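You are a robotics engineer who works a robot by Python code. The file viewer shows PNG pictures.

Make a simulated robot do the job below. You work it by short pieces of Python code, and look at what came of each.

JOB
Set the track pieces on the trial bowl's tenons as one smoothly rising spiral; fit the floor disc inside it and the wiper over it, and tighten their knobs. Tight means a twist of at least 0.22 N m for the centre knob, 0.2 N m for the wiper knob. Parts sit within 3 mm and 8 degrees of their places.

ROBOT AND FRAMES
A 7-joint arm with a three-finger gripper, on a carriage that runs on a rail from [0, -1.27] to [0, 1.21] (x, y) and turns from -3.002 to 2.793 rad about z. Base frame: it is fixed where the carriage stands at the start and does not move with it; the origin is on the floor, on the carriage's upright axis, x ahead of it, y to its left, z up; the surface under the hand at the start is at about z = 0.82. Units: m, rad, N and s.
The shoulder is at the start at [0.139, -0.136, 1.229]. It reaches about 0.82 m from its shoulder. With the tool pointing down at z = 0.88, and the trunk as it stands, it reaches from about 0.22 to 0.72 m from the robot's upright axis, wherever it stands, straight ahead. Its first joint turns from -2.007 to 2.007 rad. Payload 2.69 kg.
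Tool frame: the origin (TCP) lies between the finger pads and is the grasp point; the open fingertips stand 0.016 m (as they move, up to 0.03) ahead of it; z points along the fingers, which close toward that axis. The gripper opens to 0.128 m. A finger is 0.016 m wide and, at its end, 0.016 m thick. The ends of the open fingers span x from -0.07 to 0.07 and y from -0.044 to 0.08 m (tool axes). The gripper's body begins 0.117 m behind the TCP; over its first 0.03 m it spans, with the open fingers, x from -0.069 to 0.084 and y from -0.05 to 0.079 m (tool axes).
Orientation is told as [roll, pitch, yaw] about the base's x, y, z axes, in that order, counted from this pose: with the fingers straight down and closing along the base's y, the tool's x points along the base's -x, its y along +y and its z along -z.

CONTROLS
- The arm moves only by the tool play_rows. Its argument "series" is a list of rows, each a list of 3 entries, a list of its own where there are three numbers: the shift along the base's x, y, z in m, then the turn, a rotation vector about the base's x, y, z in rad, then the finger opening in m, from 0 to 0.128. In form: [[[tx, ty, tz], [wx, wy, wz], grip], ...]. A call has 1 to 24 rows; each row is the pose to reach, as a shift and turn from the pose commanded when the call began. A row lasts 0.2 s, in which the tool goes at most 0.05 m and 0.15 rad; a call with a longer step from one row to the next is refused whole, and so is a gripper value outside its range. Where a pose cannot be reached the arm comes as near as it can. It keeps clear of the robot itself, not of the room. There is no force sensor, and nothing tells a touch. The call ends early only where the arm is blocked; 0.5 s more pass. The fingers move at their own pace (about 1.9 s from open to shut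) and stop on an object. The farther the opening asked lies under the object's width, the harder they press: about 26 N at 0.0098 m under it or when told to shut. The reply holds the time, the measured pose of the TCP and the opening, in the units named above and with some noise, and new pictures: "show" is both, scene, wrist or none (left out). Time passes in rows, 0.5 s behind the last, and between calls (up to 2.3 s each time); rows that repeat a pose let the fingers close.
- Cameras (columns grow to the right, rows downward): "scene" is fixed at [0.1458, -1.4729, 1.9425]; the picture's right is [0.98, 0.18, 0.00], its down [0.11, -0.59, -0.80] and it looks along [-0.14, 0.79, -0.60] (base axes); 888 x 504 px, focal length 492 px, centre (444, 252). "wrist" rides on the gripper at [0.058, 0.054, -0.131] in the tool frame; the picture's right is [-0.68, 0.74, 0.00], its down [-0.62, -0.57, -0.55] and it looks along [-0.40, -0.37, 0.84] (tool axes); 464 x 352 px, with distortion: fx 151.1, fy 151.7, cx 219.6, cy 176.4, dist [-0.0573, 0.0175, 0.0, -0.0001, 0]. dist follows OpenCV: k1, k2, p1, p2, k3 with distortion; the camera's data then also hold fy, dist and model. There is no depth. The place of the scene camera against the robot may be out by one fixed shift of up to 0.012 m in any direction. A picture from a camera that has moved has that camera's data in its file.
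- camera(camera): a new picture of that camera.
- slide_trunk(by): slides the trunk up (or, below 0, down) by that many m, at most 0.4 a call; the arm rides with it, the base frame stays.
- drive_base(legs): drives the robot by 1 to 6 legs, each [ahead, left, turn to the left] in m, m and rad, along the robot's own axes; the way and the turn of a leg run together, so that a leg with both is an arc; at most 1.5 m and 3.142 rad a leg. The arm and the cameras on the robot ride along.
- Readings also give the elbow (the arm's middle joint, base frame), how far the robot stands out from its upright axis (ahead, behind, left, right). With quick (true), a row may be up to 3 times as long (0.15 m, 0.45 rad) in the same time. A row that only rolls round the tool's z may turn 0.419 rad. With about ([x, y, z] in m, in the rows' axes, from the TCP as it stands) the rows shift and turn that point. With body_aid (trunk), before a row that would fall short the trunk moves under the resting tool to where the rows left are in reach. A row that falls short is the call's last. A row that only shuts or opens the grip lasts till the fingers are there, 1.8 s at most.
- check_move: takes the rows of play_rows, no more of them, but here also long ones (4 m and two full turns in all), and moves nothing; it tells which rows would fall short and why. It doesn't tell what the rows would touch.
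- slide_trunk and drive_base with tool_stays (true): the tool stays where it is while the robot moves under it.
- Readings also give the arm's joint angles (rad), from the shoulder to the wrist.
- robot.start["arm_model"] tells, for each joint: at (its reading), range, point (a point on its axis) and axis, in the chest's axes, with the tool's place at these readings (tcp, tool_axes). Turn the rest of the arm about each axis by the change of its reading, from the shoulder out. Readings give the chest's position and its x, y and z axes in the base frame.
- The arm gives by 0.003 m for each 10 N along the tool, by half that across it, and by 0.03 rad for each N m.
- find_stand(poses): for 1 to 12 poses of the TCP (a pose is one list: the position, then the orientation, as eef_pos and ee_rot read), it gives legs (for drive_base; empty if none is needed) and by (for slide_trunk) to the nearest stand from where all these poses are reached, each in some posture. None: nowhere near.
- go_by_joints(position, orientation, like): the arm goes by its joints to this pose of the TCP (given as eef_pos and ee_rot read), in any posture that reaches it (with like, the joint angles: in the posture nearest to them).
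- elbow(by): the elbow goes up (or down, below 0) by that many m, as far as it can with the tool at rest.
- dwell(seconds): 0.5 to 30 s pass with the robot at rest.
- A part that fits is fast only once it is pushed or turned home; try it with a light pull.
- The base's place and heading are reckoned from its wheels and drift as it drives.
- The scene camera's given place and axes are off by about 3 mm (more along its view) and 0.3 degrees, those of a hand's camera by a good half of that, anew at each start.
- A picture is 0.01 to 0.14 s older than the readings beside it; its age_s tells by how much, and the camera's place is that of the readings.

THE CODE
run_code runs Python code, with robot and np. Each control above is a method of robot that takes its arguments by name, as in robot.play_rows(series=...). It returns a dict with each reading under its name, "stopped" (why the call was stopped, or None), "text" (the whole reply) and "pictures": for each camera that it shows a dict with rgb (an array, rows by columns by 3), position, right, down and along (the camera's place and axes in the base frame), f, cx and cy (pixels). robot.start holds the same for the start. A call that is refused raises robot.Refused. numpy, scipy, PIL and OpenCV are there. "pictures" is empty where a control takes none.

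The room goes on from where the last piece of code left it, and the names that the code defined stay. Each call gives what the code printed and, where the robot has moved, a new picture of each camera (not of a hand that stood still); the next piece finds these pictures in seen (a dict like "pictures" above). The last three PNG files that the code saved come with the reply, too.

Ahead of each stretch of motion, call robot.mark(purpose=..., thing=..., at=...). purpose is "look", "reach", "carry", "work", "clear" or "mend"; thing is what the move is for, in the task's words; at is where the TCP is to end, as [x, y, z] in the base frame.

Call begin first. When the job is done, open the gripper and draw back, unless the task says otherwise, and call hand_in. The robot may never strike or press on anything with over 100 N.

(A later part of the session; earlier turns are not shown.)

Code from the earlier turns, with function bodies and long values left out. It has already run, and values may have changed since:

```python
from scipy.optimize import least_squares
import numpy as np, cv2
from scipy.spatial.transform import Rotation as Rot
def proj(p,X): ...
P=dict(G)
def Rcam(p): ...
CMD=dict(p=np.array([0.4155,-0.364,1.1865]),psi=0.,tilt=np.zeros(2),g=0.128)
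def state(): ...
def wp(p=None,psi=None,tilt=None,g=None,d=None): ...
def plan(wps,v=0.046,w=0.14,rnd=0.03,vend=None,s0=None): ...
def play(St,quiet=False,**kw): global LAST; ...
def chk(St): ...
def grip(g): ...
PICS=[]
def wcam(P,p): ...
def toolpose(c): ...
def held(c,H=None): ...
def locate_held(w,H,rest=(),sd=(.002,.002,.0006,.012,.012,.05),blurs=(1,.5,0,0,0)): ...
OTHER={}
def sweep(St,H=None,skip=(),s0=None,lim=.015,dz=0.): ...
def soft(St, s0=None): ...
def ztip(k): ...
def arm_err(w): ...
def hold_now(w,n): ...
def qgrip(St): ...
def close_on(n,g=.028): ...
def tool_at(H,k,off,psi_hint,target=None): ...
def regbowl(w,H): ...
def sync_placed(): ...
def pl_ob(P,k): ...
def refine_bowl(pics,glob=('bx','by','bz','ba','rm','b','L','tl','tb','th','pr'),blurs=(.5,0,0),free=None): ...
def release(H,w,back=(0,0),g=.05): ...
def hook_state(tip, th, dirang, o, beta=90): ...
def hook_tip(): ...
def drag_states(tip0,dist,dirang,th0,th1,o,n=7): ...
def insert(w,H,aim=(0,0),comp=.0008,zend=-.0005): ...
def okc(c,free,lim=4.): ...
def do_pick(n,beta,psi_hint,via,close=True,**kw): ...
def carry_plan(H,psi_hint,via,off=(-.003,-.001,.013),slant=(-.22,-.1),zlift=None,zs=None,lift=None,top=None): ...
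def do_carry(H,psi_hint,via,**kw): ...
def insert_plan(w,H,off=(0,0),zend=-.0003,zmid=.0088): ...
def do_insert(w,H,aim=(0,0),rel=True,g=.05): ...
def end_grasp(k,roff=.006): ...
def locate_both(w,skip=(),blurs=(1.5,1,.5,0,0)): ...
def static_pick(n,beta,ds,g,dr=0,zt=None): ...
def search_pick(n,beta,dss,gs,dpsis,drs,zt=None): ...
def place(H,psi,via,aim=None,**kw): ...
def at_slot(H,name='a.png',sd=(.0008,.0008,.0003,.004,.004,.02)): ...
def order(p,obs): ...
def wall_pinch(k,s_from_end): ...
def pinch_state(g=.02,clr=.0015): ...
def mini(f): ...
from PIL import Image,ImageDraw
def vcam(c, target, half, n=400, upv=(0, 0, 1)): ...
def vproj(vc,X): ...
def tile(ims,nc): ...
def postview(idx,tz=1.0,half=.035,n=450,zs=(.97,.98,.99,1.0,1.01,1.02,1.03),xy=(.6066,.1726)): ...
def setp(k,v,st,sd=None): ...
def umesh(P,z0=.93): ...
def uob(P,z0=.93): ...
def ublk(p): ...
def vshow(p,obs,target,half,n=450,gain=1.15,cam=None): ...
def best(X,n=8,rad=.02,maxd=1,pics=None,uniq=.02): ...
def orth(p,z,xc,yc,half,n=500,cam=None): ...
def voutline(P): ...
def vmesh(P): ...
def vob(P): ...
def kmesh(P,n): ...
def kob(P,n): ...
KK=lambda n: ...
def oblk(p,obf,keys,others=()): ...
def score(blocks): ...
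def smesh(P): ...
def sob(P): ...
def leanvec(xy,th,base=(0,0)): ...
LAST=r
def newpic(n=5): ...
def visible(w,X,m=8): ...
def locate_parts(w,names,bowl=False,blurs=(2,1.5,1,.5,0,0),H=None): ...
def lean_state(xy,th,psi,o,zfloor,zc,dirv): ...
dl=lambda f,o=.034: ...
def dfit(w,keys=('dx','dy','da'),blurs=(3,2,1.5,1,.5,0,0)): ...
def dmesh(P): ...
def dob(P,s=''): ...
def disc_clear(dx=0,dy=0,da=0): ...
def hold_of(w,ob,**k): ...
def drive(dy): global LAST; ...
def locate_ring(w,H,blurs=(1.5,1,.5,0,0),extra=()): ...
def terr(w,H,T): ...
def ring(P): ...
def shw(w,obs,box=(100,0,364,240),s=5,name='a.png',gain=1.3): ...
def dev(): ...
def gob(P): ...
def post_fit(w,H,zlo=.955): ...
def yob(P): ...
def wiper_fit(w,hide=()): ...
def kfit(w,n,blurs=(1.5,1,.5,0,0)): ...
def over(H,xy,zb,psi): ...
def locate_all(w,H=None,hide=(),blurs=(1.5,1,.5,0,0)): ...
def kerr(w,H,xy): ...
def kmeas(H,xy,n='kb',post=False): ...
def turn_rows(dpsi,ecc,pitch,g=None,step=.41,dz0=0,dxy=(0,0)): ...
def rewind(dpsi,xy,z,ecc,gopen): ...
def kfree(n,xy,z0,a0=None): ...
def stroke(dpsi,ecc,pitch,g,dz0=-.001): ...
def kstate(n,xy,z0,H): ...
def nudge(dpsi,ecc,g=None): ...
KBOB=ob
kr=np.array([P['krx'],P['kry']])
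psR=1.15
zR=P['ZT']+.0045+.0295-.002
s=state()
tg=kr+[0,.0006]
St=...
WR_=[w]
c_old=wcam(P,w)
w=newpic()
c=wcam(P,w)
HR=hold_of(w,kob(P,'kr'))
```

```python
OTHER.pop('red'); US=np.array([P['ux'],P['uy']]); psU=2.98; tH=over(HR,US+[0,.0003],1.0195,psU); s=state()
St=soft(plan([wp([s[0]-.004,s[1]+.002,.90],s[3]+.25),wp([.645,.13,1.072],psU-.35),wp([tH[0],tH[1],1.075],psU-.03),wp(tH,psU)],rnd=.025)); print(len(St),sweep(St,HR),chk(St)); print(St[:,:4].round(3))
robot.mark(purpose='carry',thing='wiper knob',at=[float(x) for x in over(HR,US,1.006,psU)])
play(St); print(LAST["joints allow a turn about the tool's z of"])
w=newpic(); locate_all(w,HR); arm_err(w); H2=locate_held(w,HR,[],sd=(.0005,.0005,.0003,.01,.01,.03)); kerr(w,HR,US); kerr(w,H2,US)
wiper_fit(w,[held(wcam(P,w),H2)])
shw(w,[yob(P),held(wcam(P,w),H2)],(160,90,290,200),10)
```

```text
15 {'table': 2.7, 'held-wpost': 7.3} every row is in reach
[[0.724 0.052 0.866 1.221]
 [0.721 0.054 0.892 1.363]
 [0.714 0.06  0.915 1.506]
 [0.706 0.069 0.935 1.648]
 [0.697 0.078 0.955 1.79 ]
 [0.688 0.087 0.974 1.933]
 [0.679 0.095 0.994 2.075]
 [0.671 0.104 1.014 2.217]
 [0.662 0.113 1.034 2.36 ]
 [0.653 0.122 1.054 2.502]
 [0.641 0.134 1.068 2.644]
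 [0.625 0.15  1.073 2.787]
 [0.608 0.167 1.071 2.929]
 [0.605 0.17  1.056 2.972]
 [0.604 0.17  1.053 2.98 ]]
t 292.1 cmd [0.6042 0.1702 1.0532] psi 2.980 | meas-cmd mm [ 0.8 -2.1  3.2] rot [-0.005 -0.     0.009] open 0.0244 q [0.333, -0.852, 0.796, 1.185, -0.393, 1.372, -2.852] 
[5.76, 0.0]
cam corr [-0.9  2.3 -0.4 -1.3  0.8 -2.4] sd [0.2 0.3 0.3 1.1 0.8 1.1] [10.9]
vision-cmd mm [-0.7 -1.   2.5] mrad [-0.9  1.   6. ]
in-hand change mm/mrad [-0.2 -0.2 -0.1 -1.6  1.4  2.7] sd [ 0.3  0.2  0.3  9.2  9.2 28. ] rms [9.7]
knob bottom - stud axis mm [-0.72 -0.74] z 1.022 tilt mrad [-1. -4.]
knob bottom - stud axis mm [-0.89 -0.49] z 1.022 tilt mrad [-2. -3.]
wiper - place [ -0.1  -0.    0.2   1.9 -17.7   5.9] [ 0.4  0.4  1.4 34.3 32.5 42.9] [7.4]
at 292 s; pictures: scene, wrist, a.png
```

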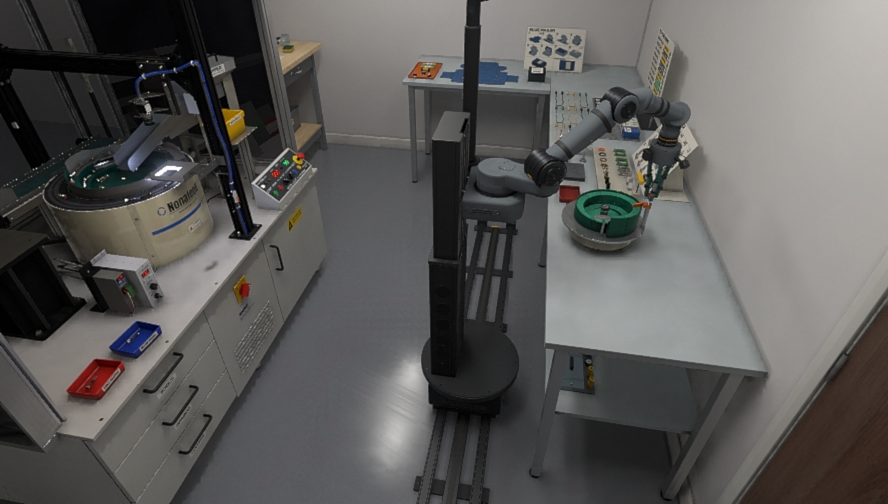

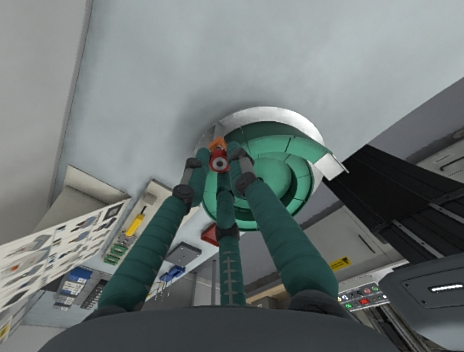

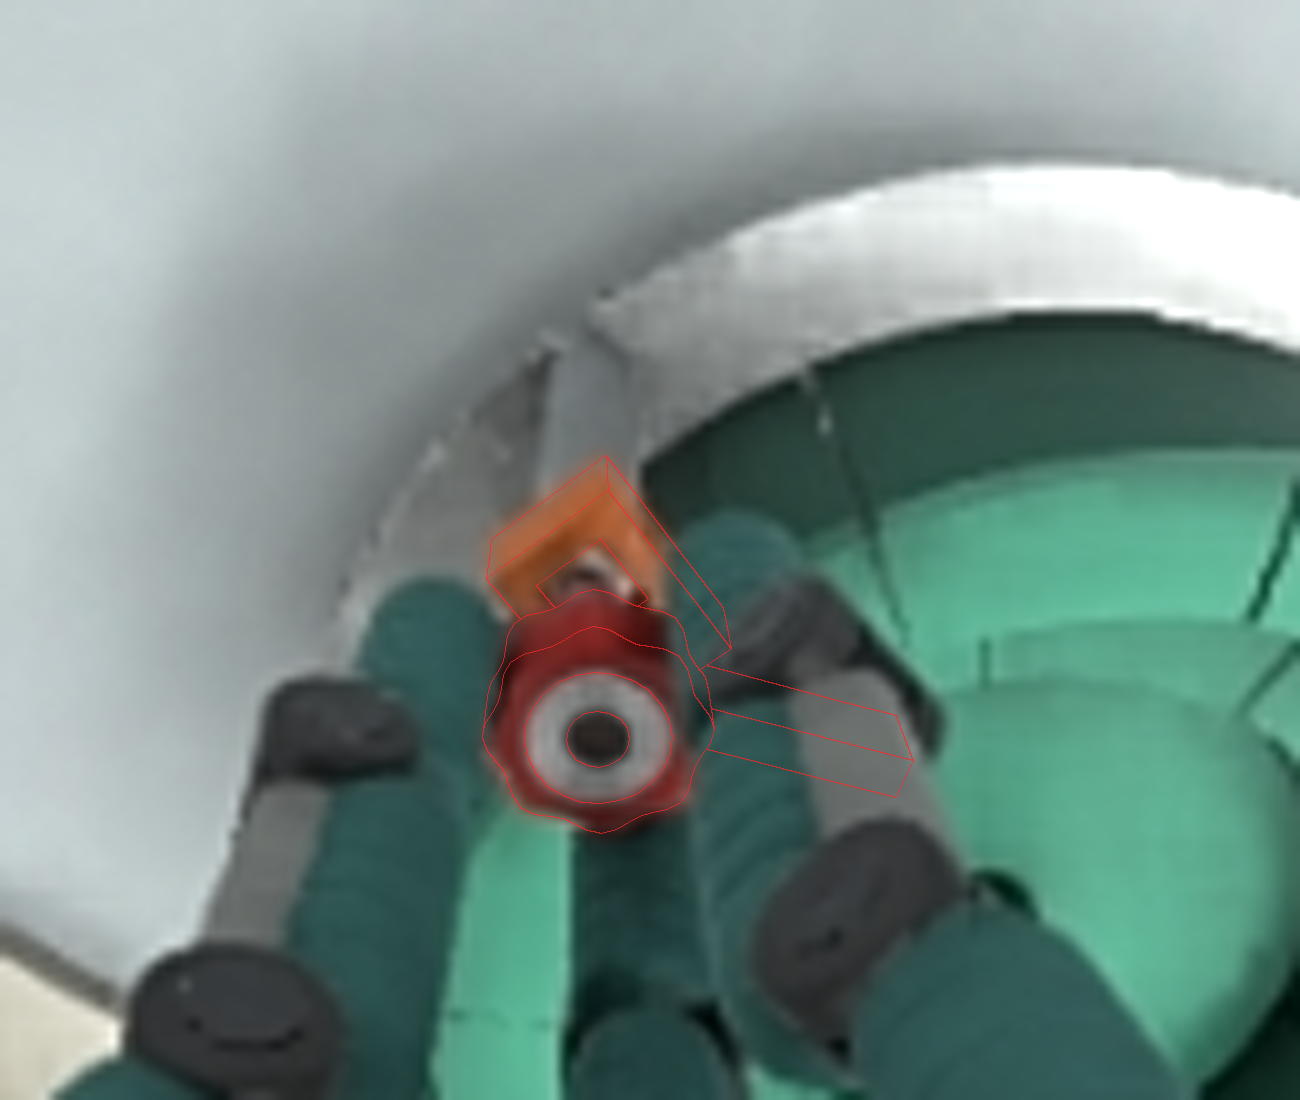

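```python
d0,a0=dev(); a=state(); b=a.copy(); b[:2]+=[.0009,.0006]; b1=b.copy(); b1[2]-=.0035; b2=b.copy(); b2[2]-=.0112
play([b1,b2]); d,an=dev(); print((d-d0).round(1),(an-a0).round(1))
w=newpic(); locate_all(w,HR); arm_err(w); H2=locate_held(w,HR,[],sd=(.0005,.0005,.001,.02,.02,.03)); kerr(w,HR,US); t_=kerr(w,H2,US)
if t_[2]<1.0127:
    b=state(); b[2]-=.0075; b[:2]-=(t_[:2]-US)*.5; play([b]); d,an=dev(); print((d-d0).round(1),(an-a0).round(1))
    w=newpic(); locate_all(w,HR); arm_err(w); H2=locate_held(w,HR,[],sd=(.0005,.0005,.001,.02,.02,.03)); kerr(w,HR,US); t_=kerr(w,H2,US)
shw(w,[yob(P),held(wcam(P,w),H2)],(160,90,290,200),10)
```

```text
t 292.8 cmd [0.6051 0.1708 1.042 ] psi 2.980 | meas-cmd mm [ 0.5 -2.7  3.3] rot [-0.005 -0.     0.009] open 0.0244 q [0.337, -0.859, 0.82, 1.19, -0.38, 1.337, -2.836] 
[-0.3 -0.6  0.1] [0. 0. 0.]
cam corr [-1.9  0.7 -0.1 -2.   0.1 -2.3] sd [0.2 0.3 0.2 1.  0.8 1.2] [9.9]
vision-cmd mm [-0.5 -0.3  1.6] mrad [-2.5  0.8  6.9]
in-hand change mm/mrad [-0.1 -0.1 -0.4 -4.1  3.1  2.4] sd [ 0.4  0.4  0.7 15.9 16.1 29. ] rms [10.3]
knob bottom - stud axis mm [0.41 0.57] z 1.0099 tilt mrad [-1. -3.]
knob bottom - stud axis mm [0.35 0.69] z 1.0103 tilt mrad [-3.  2.]
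t 293.2 cmd [0.6049 0.1704 1.0345] psi 2.980 | meas-cmd mm [ 0.6 -2.7  4.4] rot [-0.003 -0.001  0.009] open 0.0244 q [0.342, -0.866, 0.829, 1.196, -0.372, 1.318, -2.829] 
[-0.2 -0.7  1.2] [ 2.  -0.3  0. ]
cam corr [-1.3  1.1 -1.1  1.   3.3 -2. ] sd [0.2 0.3 0.2 1.1 0.8 1. ] [10.3]
vision-cmd mm [-0.7 -0.1  3.5] mrad [-1.1  2.   6.1]
in-hand change mm/mrad [-0.1 -0.1 -0.4 -3.3  3.4 -0.7] sd [ 0.4  0.4  0.7 16.1 16.3 29.1] rms [10.4]
knob bottom - stud axis mm [-0.01  0.43] z 1.0043 tilt mrad [ 1. -4.]
knob bottom - stud axis mm [-0.06  0.53] z 1.0047 tilt mrad [-2. -1.]
at 293 s; pictures: scene, wrist, a.png
```

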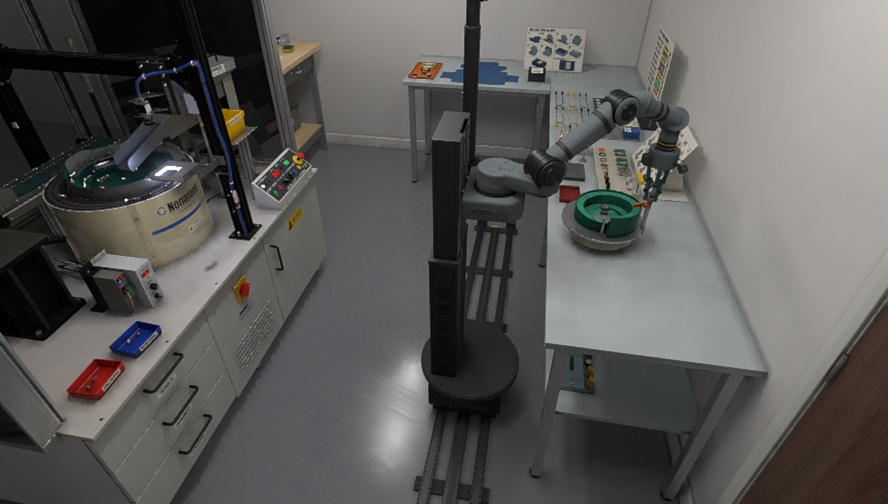

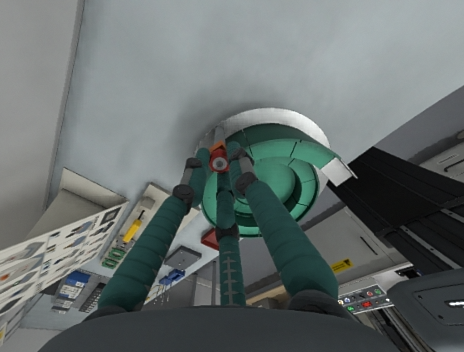

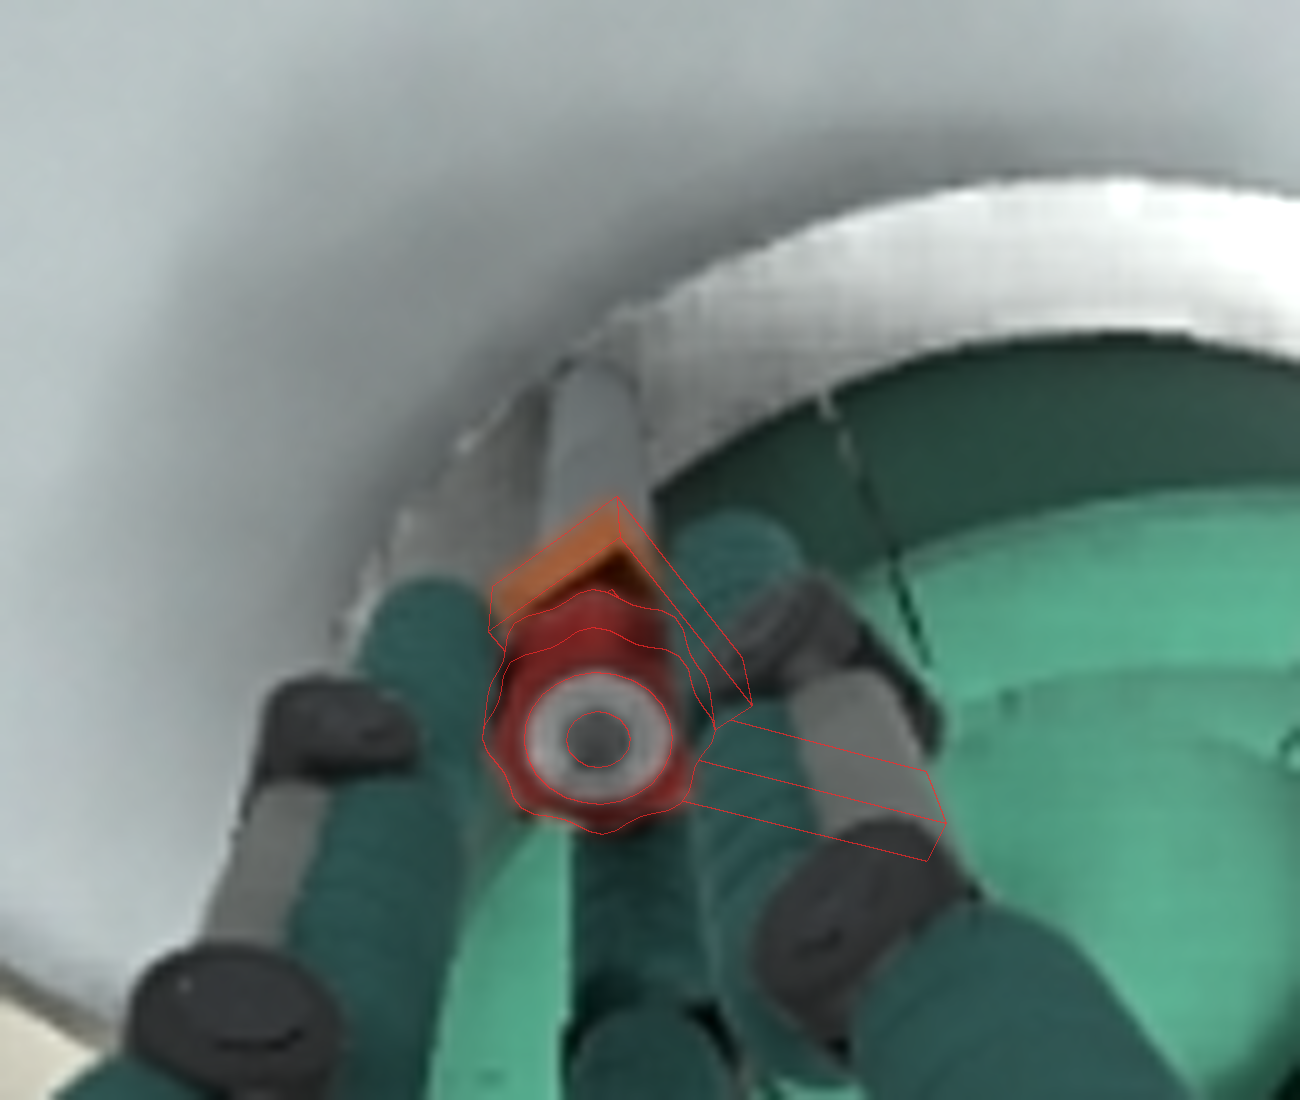

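```python
ECR=HR['t'][:2]*.7
robot.mark(purpose='work',thing='wiper knob',at=[float(x) for x in CMD['p']])
St=turn_rows(-5.66,ECR,.001,dz0=-.001,dxy=(0,-.0003)); print(chk(St)); play(St); w,H2=kmeas(HR,US,'kr'); print(LAST["joints allow a turn about the tool's z of"])
shw(w,[yob(P),held(wcam(P,w),H2)],(160,90,290,200),10)
```

```text
every row is in reach
t 296.6 cmd [0.605  0.17   1.0326] psi -2.680 | meas-cmd mm [ 1.2 -1.9  5.5] rot [ 0.    -0.005  0.011] open 0.0244 q [0.382, -0.909, 0.846, 1.166, -0.374, 1.326, 2.831] 
cam corr [-0.5  1.7 -1.1  0.5  2.1 -0.7] sd [0.2 0.4 0.3 1.4 0.9 1.1] [12.7]
in-hand change mm/mrad [-0.2 -0.2 -0.4 -5.2  4.7 31.1] sd [ 0.3  0.3  0.5 12.4 12.6 54. ] rms [12.5]
knob bottom - stud axis mm [-0.12 -0.02] z 1.0035 tilt mrad [-4. -5.]
vision-cmd [-0.5 -0.5  4.2] [2.6 0.5 8.4] | readings [ 1.2 -1.9  5.5] [ 0.5 -5.4 11. ] open 0.0244
[0.175, -5.76]
at 297 s; pictures: scene, wrist, a.png
```

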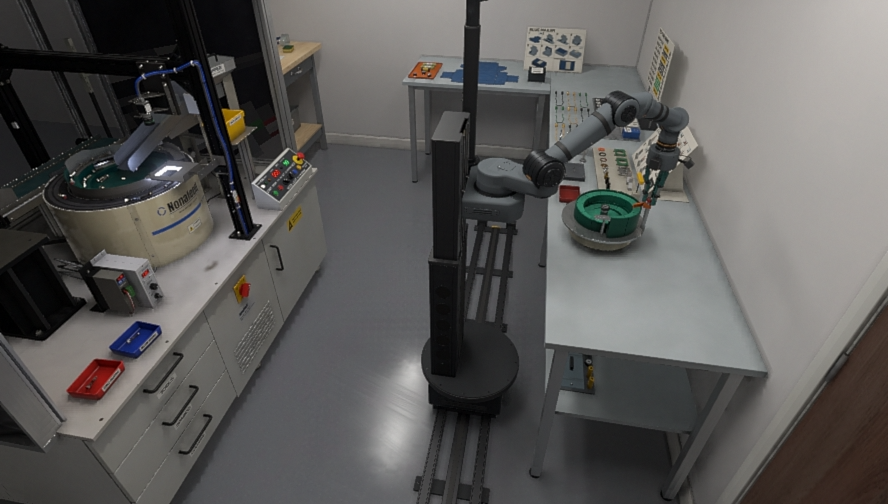

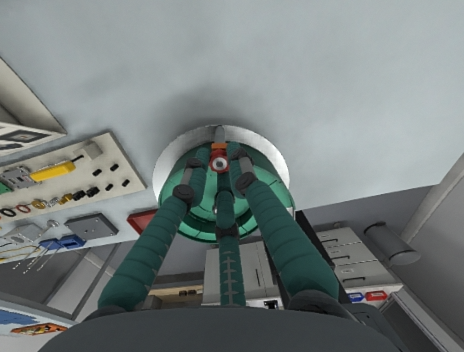

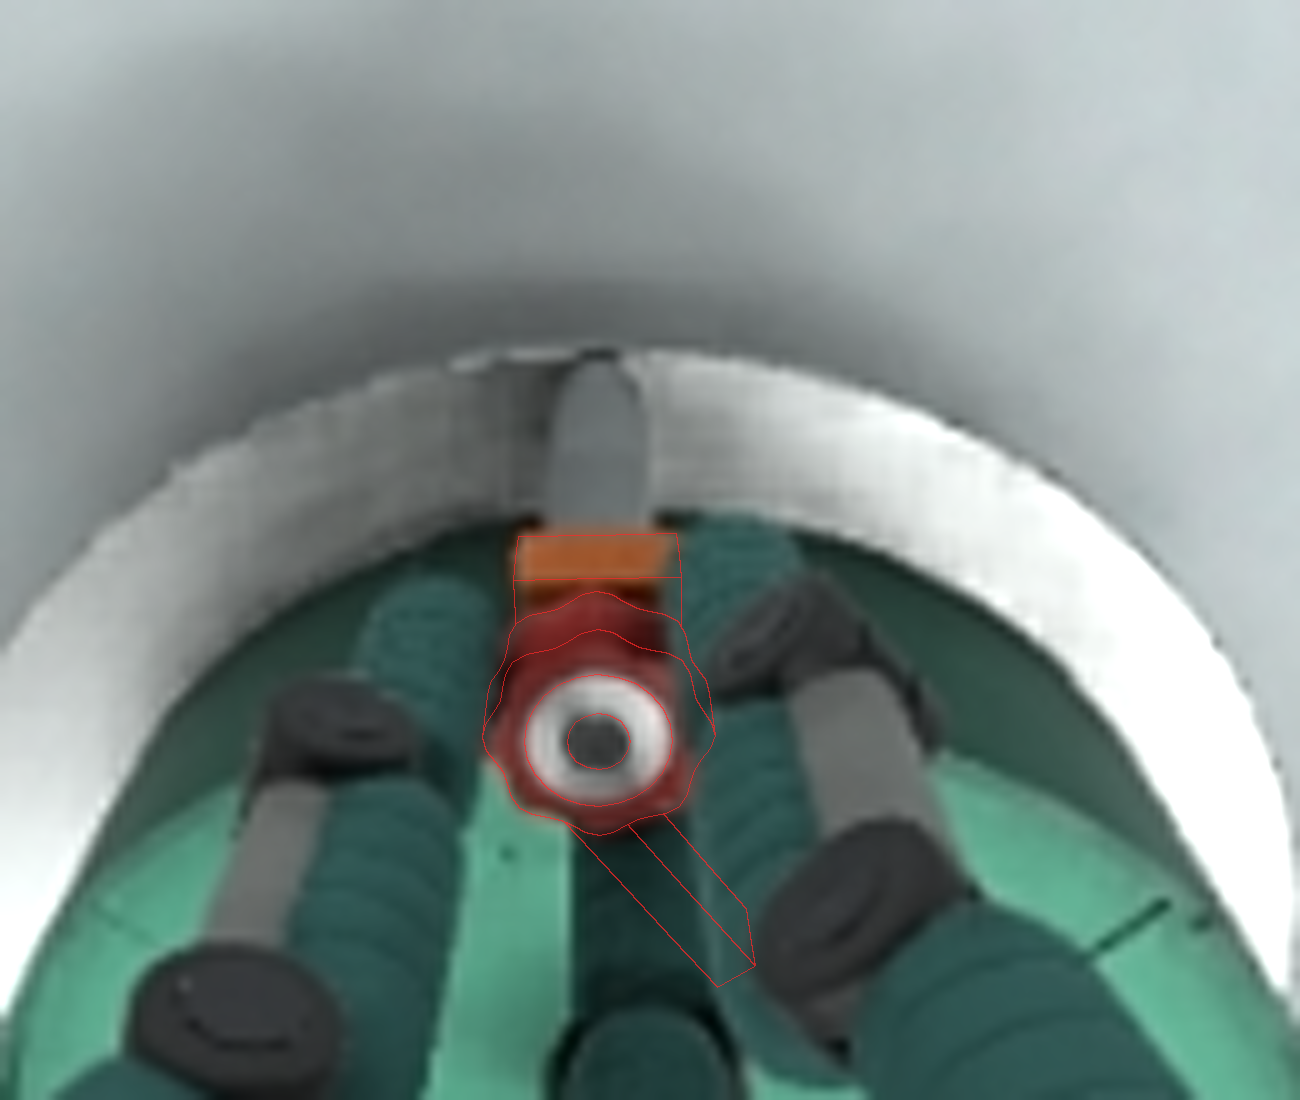

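```python
AU=US+[.0004,.0003]
St=rewind(7*np.pi/4,AU,1.035,ECR,.035); St[1:,2]=np.minimum(1.035,St[0,2]+.0012*np.arange(1,len(St))); play(St)
w,ob=kfree('kr',US,1.0035); WG=[(w,ob)]; HR2=hold_of(w,ob); HR2['op']=.0245
Image.fromarray(tile([vshow(w,[],[*US,1.01],.03,600,1.4),vshow(w,[yob(P),ob],[*US,1.01],.03,600,1.4)],2)).save('a.png')
if np.abs(HR2['t'][:2]).max()<.0018:
    stroke(-2.8,ECR,.001,.0195,-.0004); w,ob,sl,lag=kstate('kr',US,1.003,HR2)
    if abs(sl)<.1 and dev()[1][2]<19:
        play(turn_rows(-(7*np.pi/4-2.8),ECR,.001)); w,ob,sl,lag=kstate('kr',US,1.0026,HR2)
```

```text
t 300.3 cmd [0.6047 0.1702 1.035 ] psi 2.818 | meas-cmd mm [ 0.5 -3.1  2.3] rot [-0.004 -0.002  0.01 ] open 0.0342 q [0.332, -0.852, 0.82, 1.213, -0.37, 1.306, -2.669] 
cam corr [-1.9  1.1 -1.5 -1.2  0.  -4. ] sd [0.2 0.2 0.2 0.9 0.8 0.9] [9.8]
knob xy [0.13 0.08] z 1.0050 +-0.0005 lobe angle 0.578 rms 9.2 | in tool [ 0.31 -0.19 31.18] vision-cmd [-0.4 -0.2  1.2] [-3.  -1.3  8.2]
t 302.9 cmd [0.6053 0.1704 1.0342] psi 0.018 | meas-cmd mm [ 0.7 -0.7  3.1] rot [0.002 0.004 0.002] open 0.0244 q [0.358, -0.88, 0.845, 1.175, -0.368, 1.326, 0.131] 
cam corr [-2.2  0.7 -0.4  2.5  2.4 -0.6] sd [0.1 0.2 0.1 0.6 0.5 0.7] [9.8]
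knob xy [0.16 0.09] z 1.0039 +-0.0005 lobe angle 0.162 rms 7.6 | in tool [ 0.77 -0.29 31.77] vision-cmd [ 0.4 -0.1  1.6] [2.1 4.5 3.4]
  slip (mod 45 deg) 0.032 lag vision 3.4 readings 2.2 open 0.0244
t 304.9 cmd [0.6048 0.17   1.0337] psi -2.680 | meas-cmd mm [ 0.9 -3.3  2.7] rot [ 0.003 -0.008  0.007] open 0.0244 q [0.375, -0.902, 0.836, 1.185, -0.368, 1.312, 2.834] 
cam corr [-1.8  1.1 -1.1 -2.5  1.  -0.4] sd [0.3 0.3 0.3 1.3 1.  1.3] [13.]
knob xy [-0.07 -0.14] z 1.0042 +-0.0005 lobe angle 0.458 rms 12.1 | in tool [ 0.23 -0.36 31.67] vision-cmd [-0.4 -0.8  2.2] [ 3.9 -3.7  6. ]
  slip (mod 45 deg) -0.118 lag vision 6.0 readings 7.0 open 0.0244
at 305 s; pictures: scene, wrist, a.png
```

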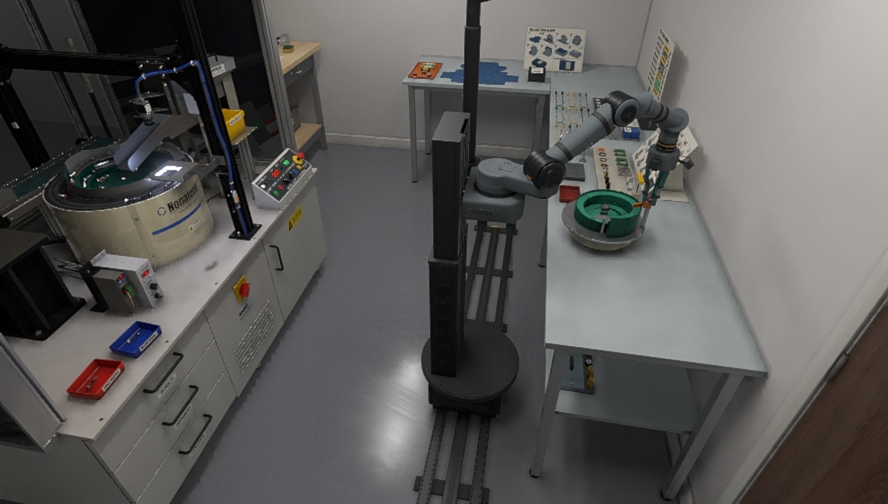

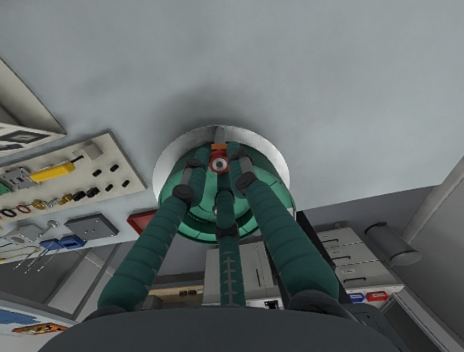

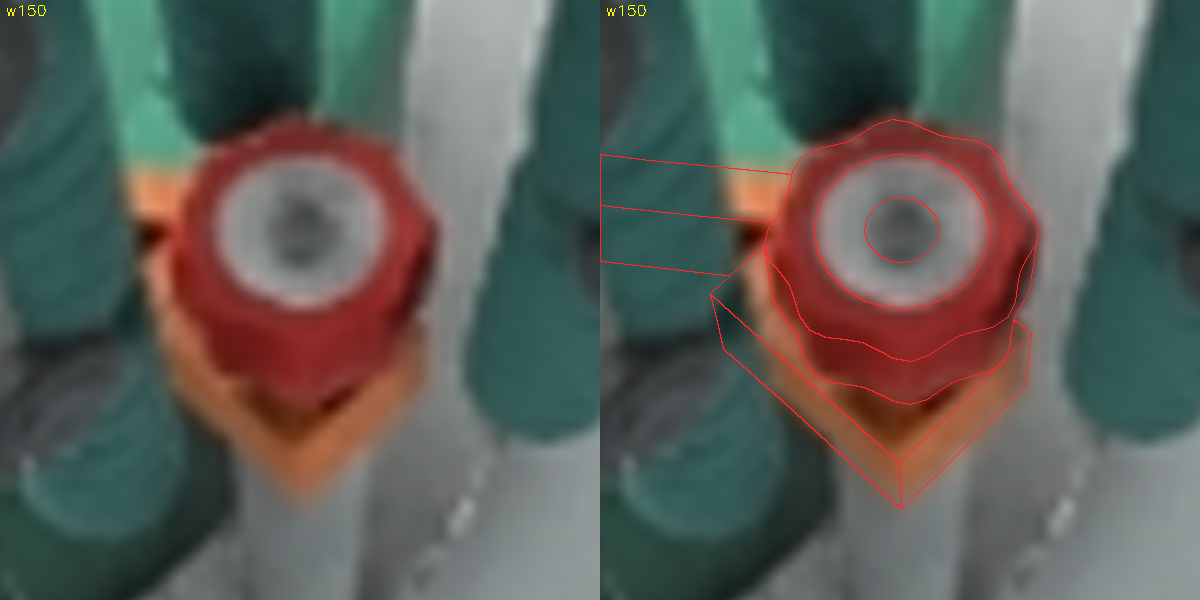

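```python
St=rewind(7*np.pi/4,AU,1.0348,ECR,.035); play(St)
w,ob=kfree('kr',US,1.004); WG.append((w,ob)); HR2=hold_of(w,ob); HR2['op']=.0245
if np.abs(HR2['t'][:2]).max()<.0018:
    stroke(-2.8,ECR,.001,.0195,-.0004); w,ob,sl,lag=kstate('kr',US,1.003,HR2)
    if abs(sl)<.13 and dev()[1][2]<16:
        play(turn_rows(-(7*np.pi/4-2.8),ECR,.001)); w,ob,sl,lag=kstate('kr',US,1.0026,HR2)
Image.fromarray(tile([vshow(x,[],[*US,1.01],.025,500,1.4) for x,_ in WG],2)).save('a.png')
```

```text
t 308.7 cmd [0.6047 0.1702 1.0348] psi 2.818 | meas-cmd mm [ 1.3 -2.8  2.9] rot [-0.004 -0.002  0.012] open 0.0346 q [0.316, -0.834, 0.812, 1.222, -0.372, 1.307, -2.672] 
cam corr [-1.9 -0.1 -0.6 -0.6 -0.3  0.7] sd [0.2 0.2 0.2 0.8 0.8 0.9] [10.3]
knob xy [0.1  0.09] z 1.0050 +-0.0005 lobe angle 0.521 rms 9.2 | in tool [ 0.95 -0.17 32.38] vision-cmd [-1.1  0.   2.5] [-3.  -3.8 12.6]
t 311.4 cmd [0.6053 0.1704 1.034 ] psi 0.018 | meas-cmd mm [ 1.2 -0.8  2.9] rot [0.002 0.005 0.005] open 0.0243 q [0.337, -0.853, 0.831, 1.19, -0.367, 1.323, 0.127] 
cam corr [-1.5  0.3 -0.5  3.9  2.6 -3.9] sd [0.1 0.2 0.1 0.7 0.6 0.6] [8.9]
knob xy [-0.08 -0.08] z 1.0044 +-0.0005 lobe angle 0.056 rms 8.4 | in tool [ 0.81  0.48 31.65] vision-cmd [ 0.2 -1.1  2. ] [ 4.5  6.1 -1.2]
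  slip (mod 45 deg) -0.008 lag vision -1.2 readings 5.2 open 0.0243
t 313.3 cmd [0.6048 0.17   1.0335] psi -2.680 | meas-cmd mm [ 1.4 -1.8  3.3] rot [-0.    -0.007  0.002] open 0.0243 q [0.365, -0.892, 0.836, 1.185, -0.372, 1.316, 2.838] 
cam corr [-1.5  1.5 -0.6 -0.5 -0.2  0.7] sd [0.3 0.3 0.3 1.4 1.1 1.3] [12.8]
knob xy [-0.02  0.03] z 1.0036 +-0.0005 lobe angle 0.478 rms 12.9 | in tool [ 0.25 -0.23 32.72] vision-cmd [-0.4 -0.4  2.8] [-0.5 -3.   2.9]
  slip (mod 45 deg) -0.034 lag vision 2.9 readings 2.0 open 0.0243
at 313 s; pictures: scene, wrist, a.png
```

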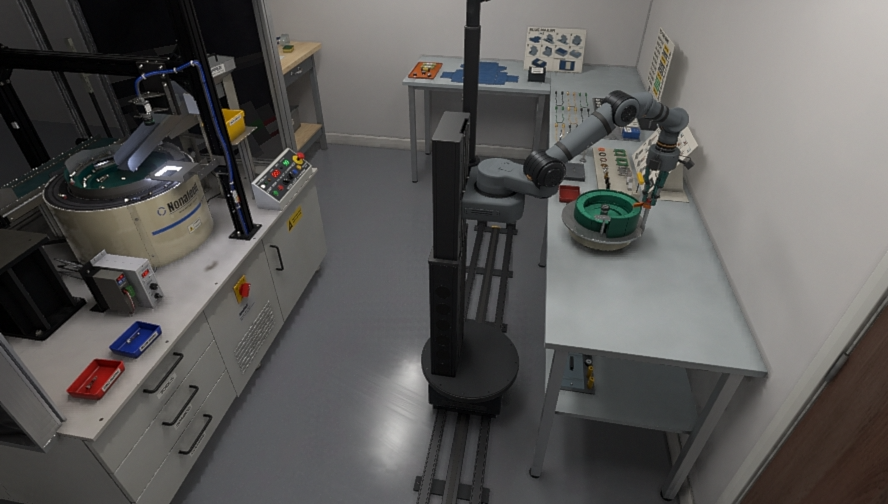

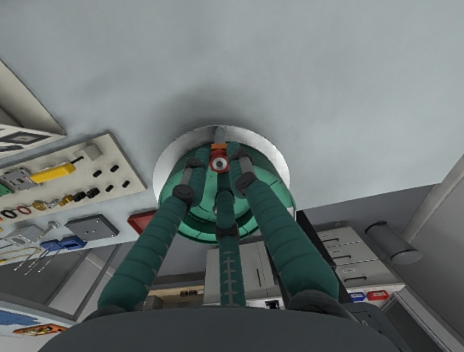

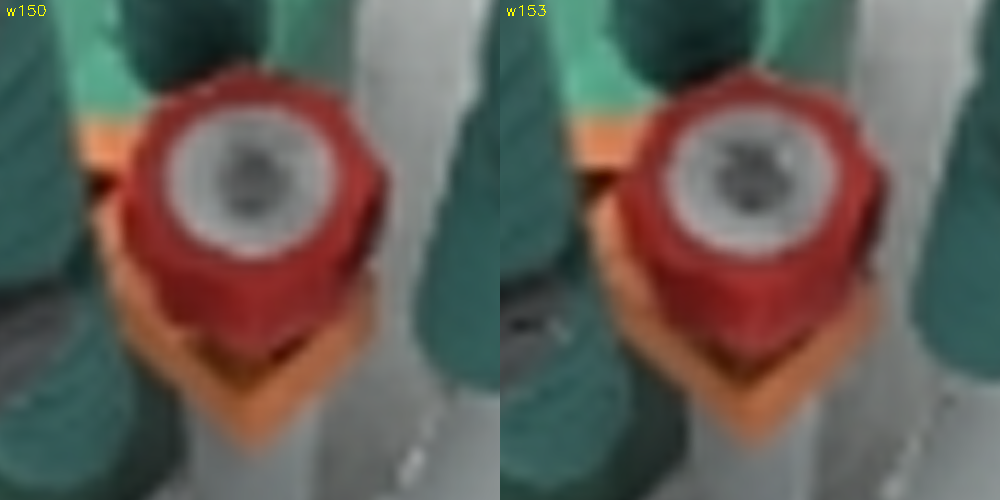

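```python
wr=[p for p in PICS if p.get('cam')=='wrist' and 'name' in p]
grp={}
for p in wr[-9:]: grp.setdefault(round(p['cmd'][3],2),[]).append(p); print(p['name'],p['cmd'].round(4),p['meas']['eef_pos'])
def shift(a,b,box,mask=None):
    x0,y0,x1,y1=box; A=cv2.GaussianBlur(a['f32'],(0,0),.6); B=cv2.GaussianBlur(b['f32'],(0,0),.6)
    yy,xx=np.mgrid[y0:y1,x0:x1].astype(np.float32); m=np.ones(xx.shape,bool) if mask is None else mask(xx,yy)
    from scipy.ndimage import map_coordinates as mc
    f=lambda q:np.concatenate([mc(B[...,c],[yy[m]+q[1],xx[m]+q[0]],order=3)*q[2]+q[3]-A[y0:y1,x0:x1,c][m] for c in range(3)])
    return least_squares(f,[0,0,1,0],loss='soft_l1',f_scale=5).x[:2]
g=grp[-2.68]
for a,b in zip(g[:-1],g[1:]):
    k=shift(a,b,(209,153,231,175),lambda x,y:np.hypot(x-219.3,y-163.7)<9.3); v=shift(a,b,(209,139,229,147)); print(a['name'],b['name'],'knob',k.round(2),'wiper',v.round(2),'knob sank mm',round(-(k[1]-v[1])/.42,2))
Image.fromarray(tile([np.clip(cv2.resize(p['f32'][132:182,198:242],None,fx=12,fy=12,interpolation=cv2.INTER_CUBIC)*1.4,0,255).astype(np.uint8) for p in g],3)).save('a.png')
c=wcam(P,g[-1]); print(proj(c,np.array([[*US,1.024],[*US,1.023]])))
```

```text
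w147 [0.6051 0.1708 1.042  2.98   0.     0.     0.014 ] [0.6056, 0.1681, 1.0453]
w148 [0.6049 0.1704 1.0345 2.98   0.     0.     0.014 ] [0.6055, 0.1677, 1.0389]
w149 [ 0.605   0.17    1.0326 -2.68    0.      0.      0.014 ] [0.6062, 0.1681, 1.0381]
w150 [0.6047 0.1702 1.035  2.8178 0.     0.     0.035 ] [0.6052, 0.1671, 1.0373]
w151 [0.6053 0.1704 1.0342 0.0178 0.     0.     0.0195] [0.606, 0.1697, 1.0373]
w152 [ 0.6048  0.17    1.0337 -2.68    0.      0.      0.0195] [0.6057, 0.1667, 1.0364]
w153 [0.6047 0.1702 1.0348 2.8178 0.     0.     0.035 ] [0.606, 0.1674, 1.0377]
w154 [0.6053 0.1704 1.034  0.0178 0.     0.     0.0195] [0.6065, 0.1696, 1.0369]
w155 [ 0.6048  0.17    1.0335 -2.68    0.      0.      0.0195] [0.6062, 0.1682, 1.0368]
w149 w152 knob [-0.02  0.56] wiper [-0.05  0.55] knob sank mm -0.0
w152 w155 knob [ 0.01 -0.47] wiper [-0.   -0.04] knob sank mm 1.03
[[219.2976 163.8921]
 [219.2996 163.4538]]
at 313 s; pictures: a.png
```

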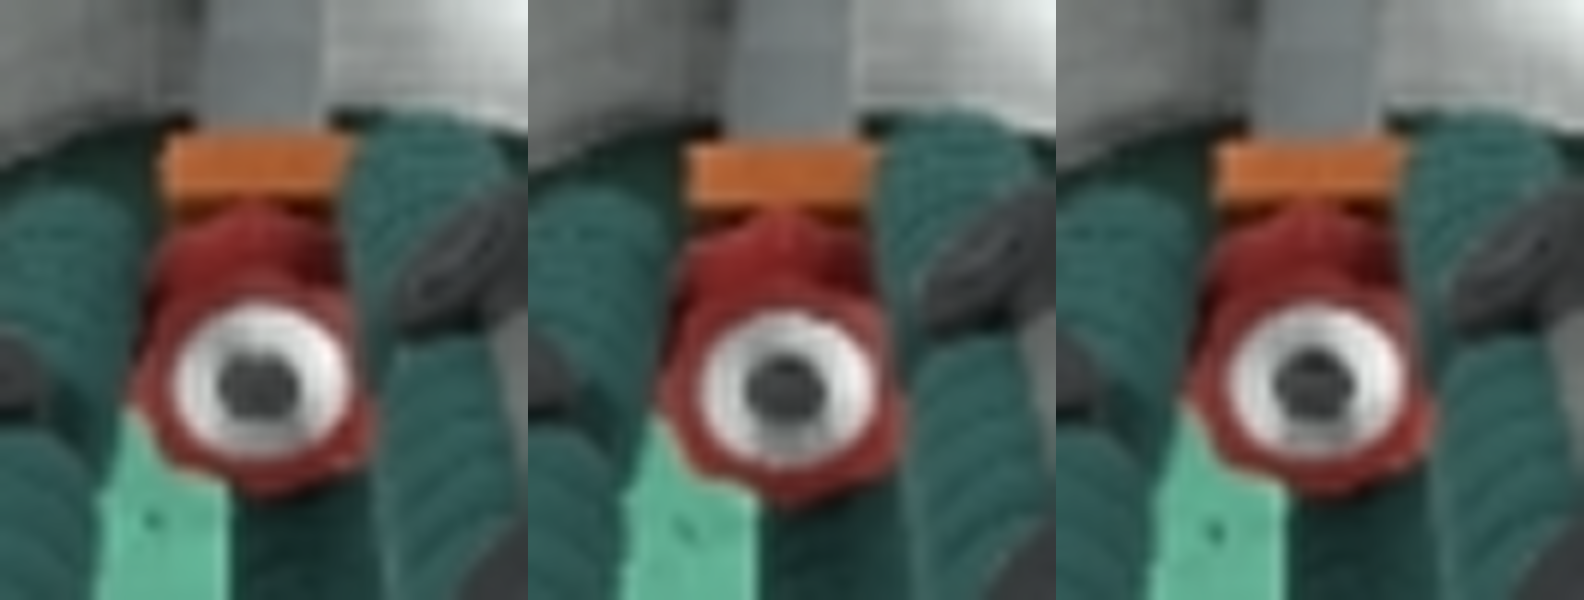

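```python
def cycle(z,parts,g=.0195):
    global w,ob,HR2
    St=rewind(2.8178-CMD['psi'],AU,z,ECR,.035); play(St)
    w,ob=kfree('kr',US,1.003); WG.append((w,ob)); HR2=hold_of(w,ob); HR2['op']=.0245
    a,b=WG[-2][0],WG[-1][0]; k=shift(a,b,(209,153,231,175),lambda x,y:np.hypot(x-219.3,y-163.7)<9.3); v=shift(a,b,(211,137,227,146)); print('knob sank mm',round(-(k[1]-v[1])/.44,2))
    if np.abs(HR2['t'][:2]).max()>.0018: return
    for i,dp_ in enumerate(parts):
        if i==0: stroke(-dp_,ECR,.001,g,-.0005)
        else: play(turn_rows(-dp_,ECR,.001))
        w,ob,sl,lag=kstate('kr',US,1.0026,HR2)
        if abs(sl)>.14 or dev()[1][2]>14: print('RESISTS'); break
cycle(1.0338,[2.8,7*np.pi/4-2.8])
```

```text
t 317.2 cmd [0.6047 0.1702 1.0338] psi 2.818 | meas-cmd mm [ 1.3 -1.7  2.7] rot [0.003 0.004 0.016] open 0.0348 q [0.321, -0.834, 0.82, 1.215, -0.363, 1.309, -2.683] 
cam corr [-1.4  0.9  0.2  0.1  2.8 -0.8] sd [0.2 0.2 0.2 0.9 0.9 0.9] [10.5]
knob xy [0.09 0.06] z 1.0028 +-0.0005 lobe angle 0.550 rms 10.2 | in tool [ 0.72  0.14 32.45] vision-cmd [-0.5  0.   1.5] [ 3.7  5.  13.8]
knob sank mm -0.52
t 319.9 cmd [0.6053 0.1704 1.0329] psi 0.018 | meas-cmd mm [ 0.7 -1.5  3.4] rot [0.002 0.005 0.002] open 0.0246 q [0.335, -0.852, 0.831, 1.192, -0.367, 1.323, 0.127] 
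cam corr [-1.1  0.7 -0.2 -1.7  1.6 -3.7] sd [0.1 0.1 0.1 0.6 0.5 0.6] [8.4]
knob xy [0.08 0.07] z 1.0026 +-0.0005 lobe angle 0.057 rms 8.6 | in tool [ 0.53 -0.1  32.24] vision-cmd [ 0.1 -0.2  2. ] [-1.   6.6 -2.7]
  slip (mod 45 deg) -0.033 lag vision -2.7 readings 2.2 open 0.0246
t 322.0 cmd [0.6048 0.17   1.0324] psi -2.680 | meas-cmd mm [ 0.7 -3.1  3.1] rot [-0.    -0.001  0.003] open 0.0246 q [0.349, -0.869, 0.827, 1.197, -0.368, 1.312, 2.836] 
cam corr [-1.8  1.2 -0.3 -0.6  3.5 -1.2] sd [0.2 0.3 0.3 1.2 0.9 1.1] [12.9]
knob xy [0.05 0.06] z 1.0018 +-0.0005 lobe angle 0.505 rms 13.5 | in tool [ 0.05 -0.37 32.49] vision-cmd [ 0.1 -0.5  1.8] [2.7 2.1 1.5]
  slip (mod 45 deg) -0.032 lag vision 1.5 readings 3.0 open 0.0246
at 322 s; pictures: scene, wrist
```

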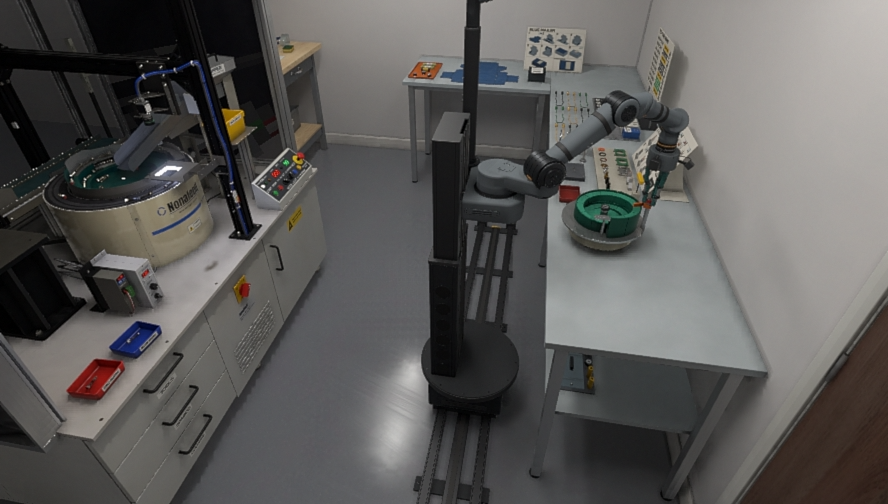

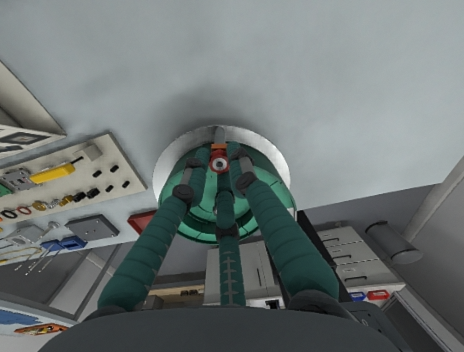

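```python
cycle(1.0331,[1.7,1.7,2.0])
Image.fromarray(tile([vshow(x,[],[*US,1.01],.025,400,1.4) for x,_ in WG],4)).save('a.png')
```

```text
t 325.7 cmd [0.6047 0.1702 1.0331] psi 2.818 | meas-cmd mm [ 0.4 -2.8  2.5] rot [-0.001 -0.003  0.007] open 0.0350 q [0.363, -0.888, 0.843, 1.192, -0.367, 1.302, -2.658] 
cam corr [-0.8  0.8 -0.1 -0.9 -0.8 -1.8] sd [0.2 0.2 0.2 0.8 0.8 0.9] [10.]
knob xy [-0.08 -0.04] z 1.0026 +-0.0005 lobe angle 0.531 rms 10.6 | in tool [ 0.44  0.27 32.58] vision-cmd [-0.7 -0.   2.1] [ 2.4 -4.5  5.2]
knob sank mm 0.39
t 327.8 cmd [0.6051 0.1706 1.0323] psi 1.118 | meas-cmd mm [ 1.  -2.2  2.9] rot [-0.004  0.002  0.004] open 0.0244 q [0.337, -0.857, 0.834, 1.199, -0.368, 1.311, -0.963] 
cam corr [-1.5  0.   0.5 -1.2 -4.4 -2.4] sd [0.1 0.1 0.1 0.4 0.5 0.4] [10.8]
knob xy [-0.03  0.01] z 1.0018 +-0.0005 lobe angle 0.409 rms 9.4 | in tool [ 0.27 -0.24 33.22] vision-cmd [-0.7 -0.1  2.7] [-4.4 -4.4  1.6]
  slip (mod 45 deg) 0.011 lag vision 1.6 readings 4.2 open 0.0244
t 329.3 cmd [0.6053 0.1702 1.0321] psi -0.582 | meas-cmd mm [ 1.  -2.8  2.6] rot [0.002 0.002 0.008] open 0.0244 q [0.332, -0.848, 0.827, 1.204, -0.363, 1.309, 0.728] 
cam corr [-1.3  0.7 -1.   2.   7.5 -3. ] sd [0.1 0.1 0.1 0.6 0.4 0.6] [13.]
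knob xy [0.42 0.05] z 1.0019 +-0.0004 lobe angle 0.300 rms 11.1 | in tool [ 1.3   0.34 30.97] vision-cmd [ 0.9 -1.2  0.8] [0.9 7.3 4.2]
  slip (mod 45 deg) 0.029 lag vision 4.2 readings 8.2 open 0.0244
t 330.9 cmd [0.6048 0.17   1.0317] psi -2.582 | meas-cmd mm [ 1.5 -2.7  2.8] rot [-0.001 -0.003  0.009] open 0.0246 q [0.367, -0.895, 0.841, 1.176, -0.375, 1.325, 2.735] 
cam corr [-2.   0.   0.  -0.2 -1.2 -1.7] sd [0.2 0.3 0.3 1.3 1.  1.1] [13.6]
knob xy [-0.05 -0.26] z 1.0022 +-0.0005 lobe angle 0.444 rms 13.6 | in tool [-0.23 -0.26 31.75] vision-cmd [-0.1 -0.4  2.2] [-0.8 -3.7  6. ]
  slip (mod 45 deg) -0.185 lag vision 6.0 readings 9.2 open 0.0246
RESISTS
at 331 s; pictures: scene, wrist, a.png
```

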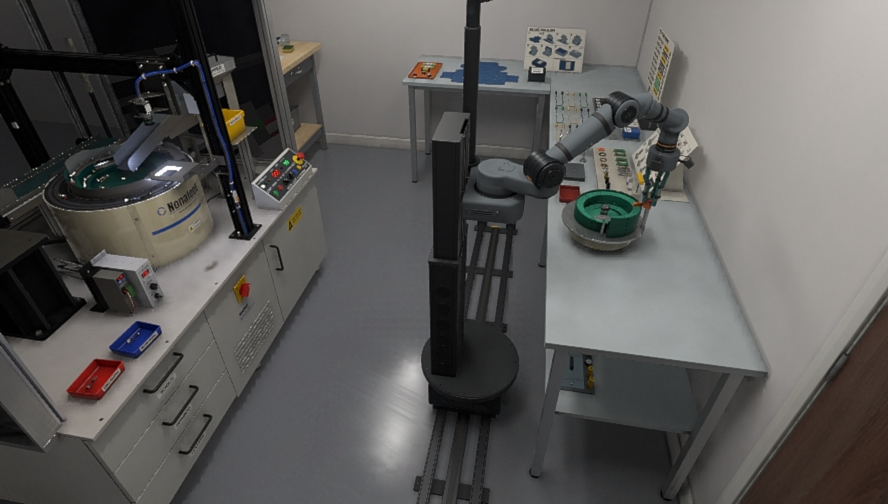

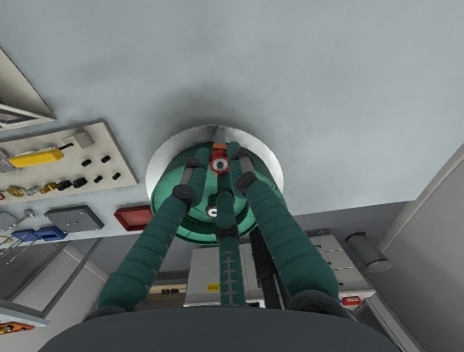

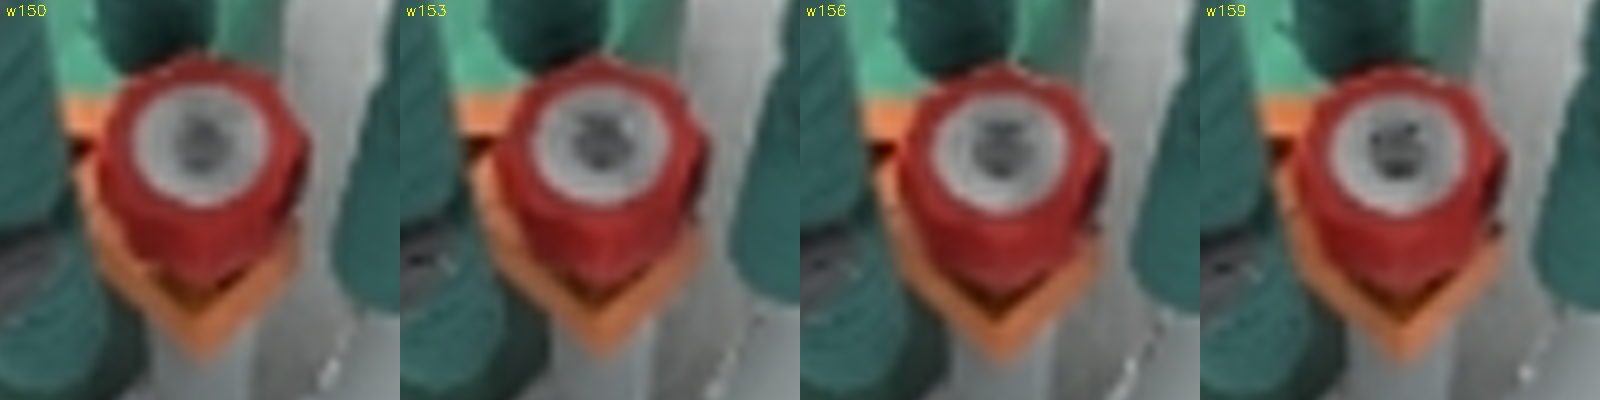

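```python
wr=[p for p in PICS if p.get('cam')=='wrist' and 'name' in p]
def raw(p,s=12,gain=1.5,box=(198,138,242,184)): 
    im=np.clip(cv2.resize(p['f32'][box[1]:box[3],box[0]:box[2]],None,fx=s,fy=s,interpolation=cv2.INTER_CUBIC)*gain,0,255).astype(np.uint8).copy(); cv2.putText(im,p['name']+' %.2f'%p['cmd'][3],(5,15),0,.5,(255,255,0),1); return im
Image.fromarray(tile([raw(p,9) for p in wr[-8:]],4)).save('a.png')
def lobes(p,ctr=None):
    # redness of the rim against polar angle in the tool frame, on the plane of the knob's upper edge
    c=wcam(P,p); Rt,tt=toolpose(c); th=np.linspace(0,2*np.pi,144,endpoint=False); out=[]
    cen=np.r_[US,tt[2]-.0325+.0175]
    for r in np.linspace(.0112,.0135,5):
        X=cen+(Rt@np.c_[r*np.cos(th),r*np.sin(th),0*th].T).T; uv=proj(c,X).astype(np.float32); v=cv2.remap(p['f32'],uv[None,:,0],uv[None,:,1],cv2.INTER_CUBIC)[0]; out.append((v[:,0]-v[:,1])/(v.sum(1)+20))
    return th,np.mean(out,0)
import matplotlib; matplotlib.use('Agg'); import matplotlib.pyplot as plt
plt.figure(figsize=(12,6))
for i,p in enumerate(wr[-8:]): th,v=lobes(p); plt.plot(np.degrees(th),v+i*.15,label=p['name'])
plt.legend(); plt.grid(); plt.savefig('b.png'); plt.close()
```

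```text
Traceback (most recent call last):
  File "code177", line 12, in <module>
    import matplotlib; matplotlib.use('Agg'); import matplotlib.pyplot as plt
    ^^^^^^^^^^^^^^^^^
ModuleNotFoundError: No module named 'matplotlib'
at 331 s; pictures: a.png
```

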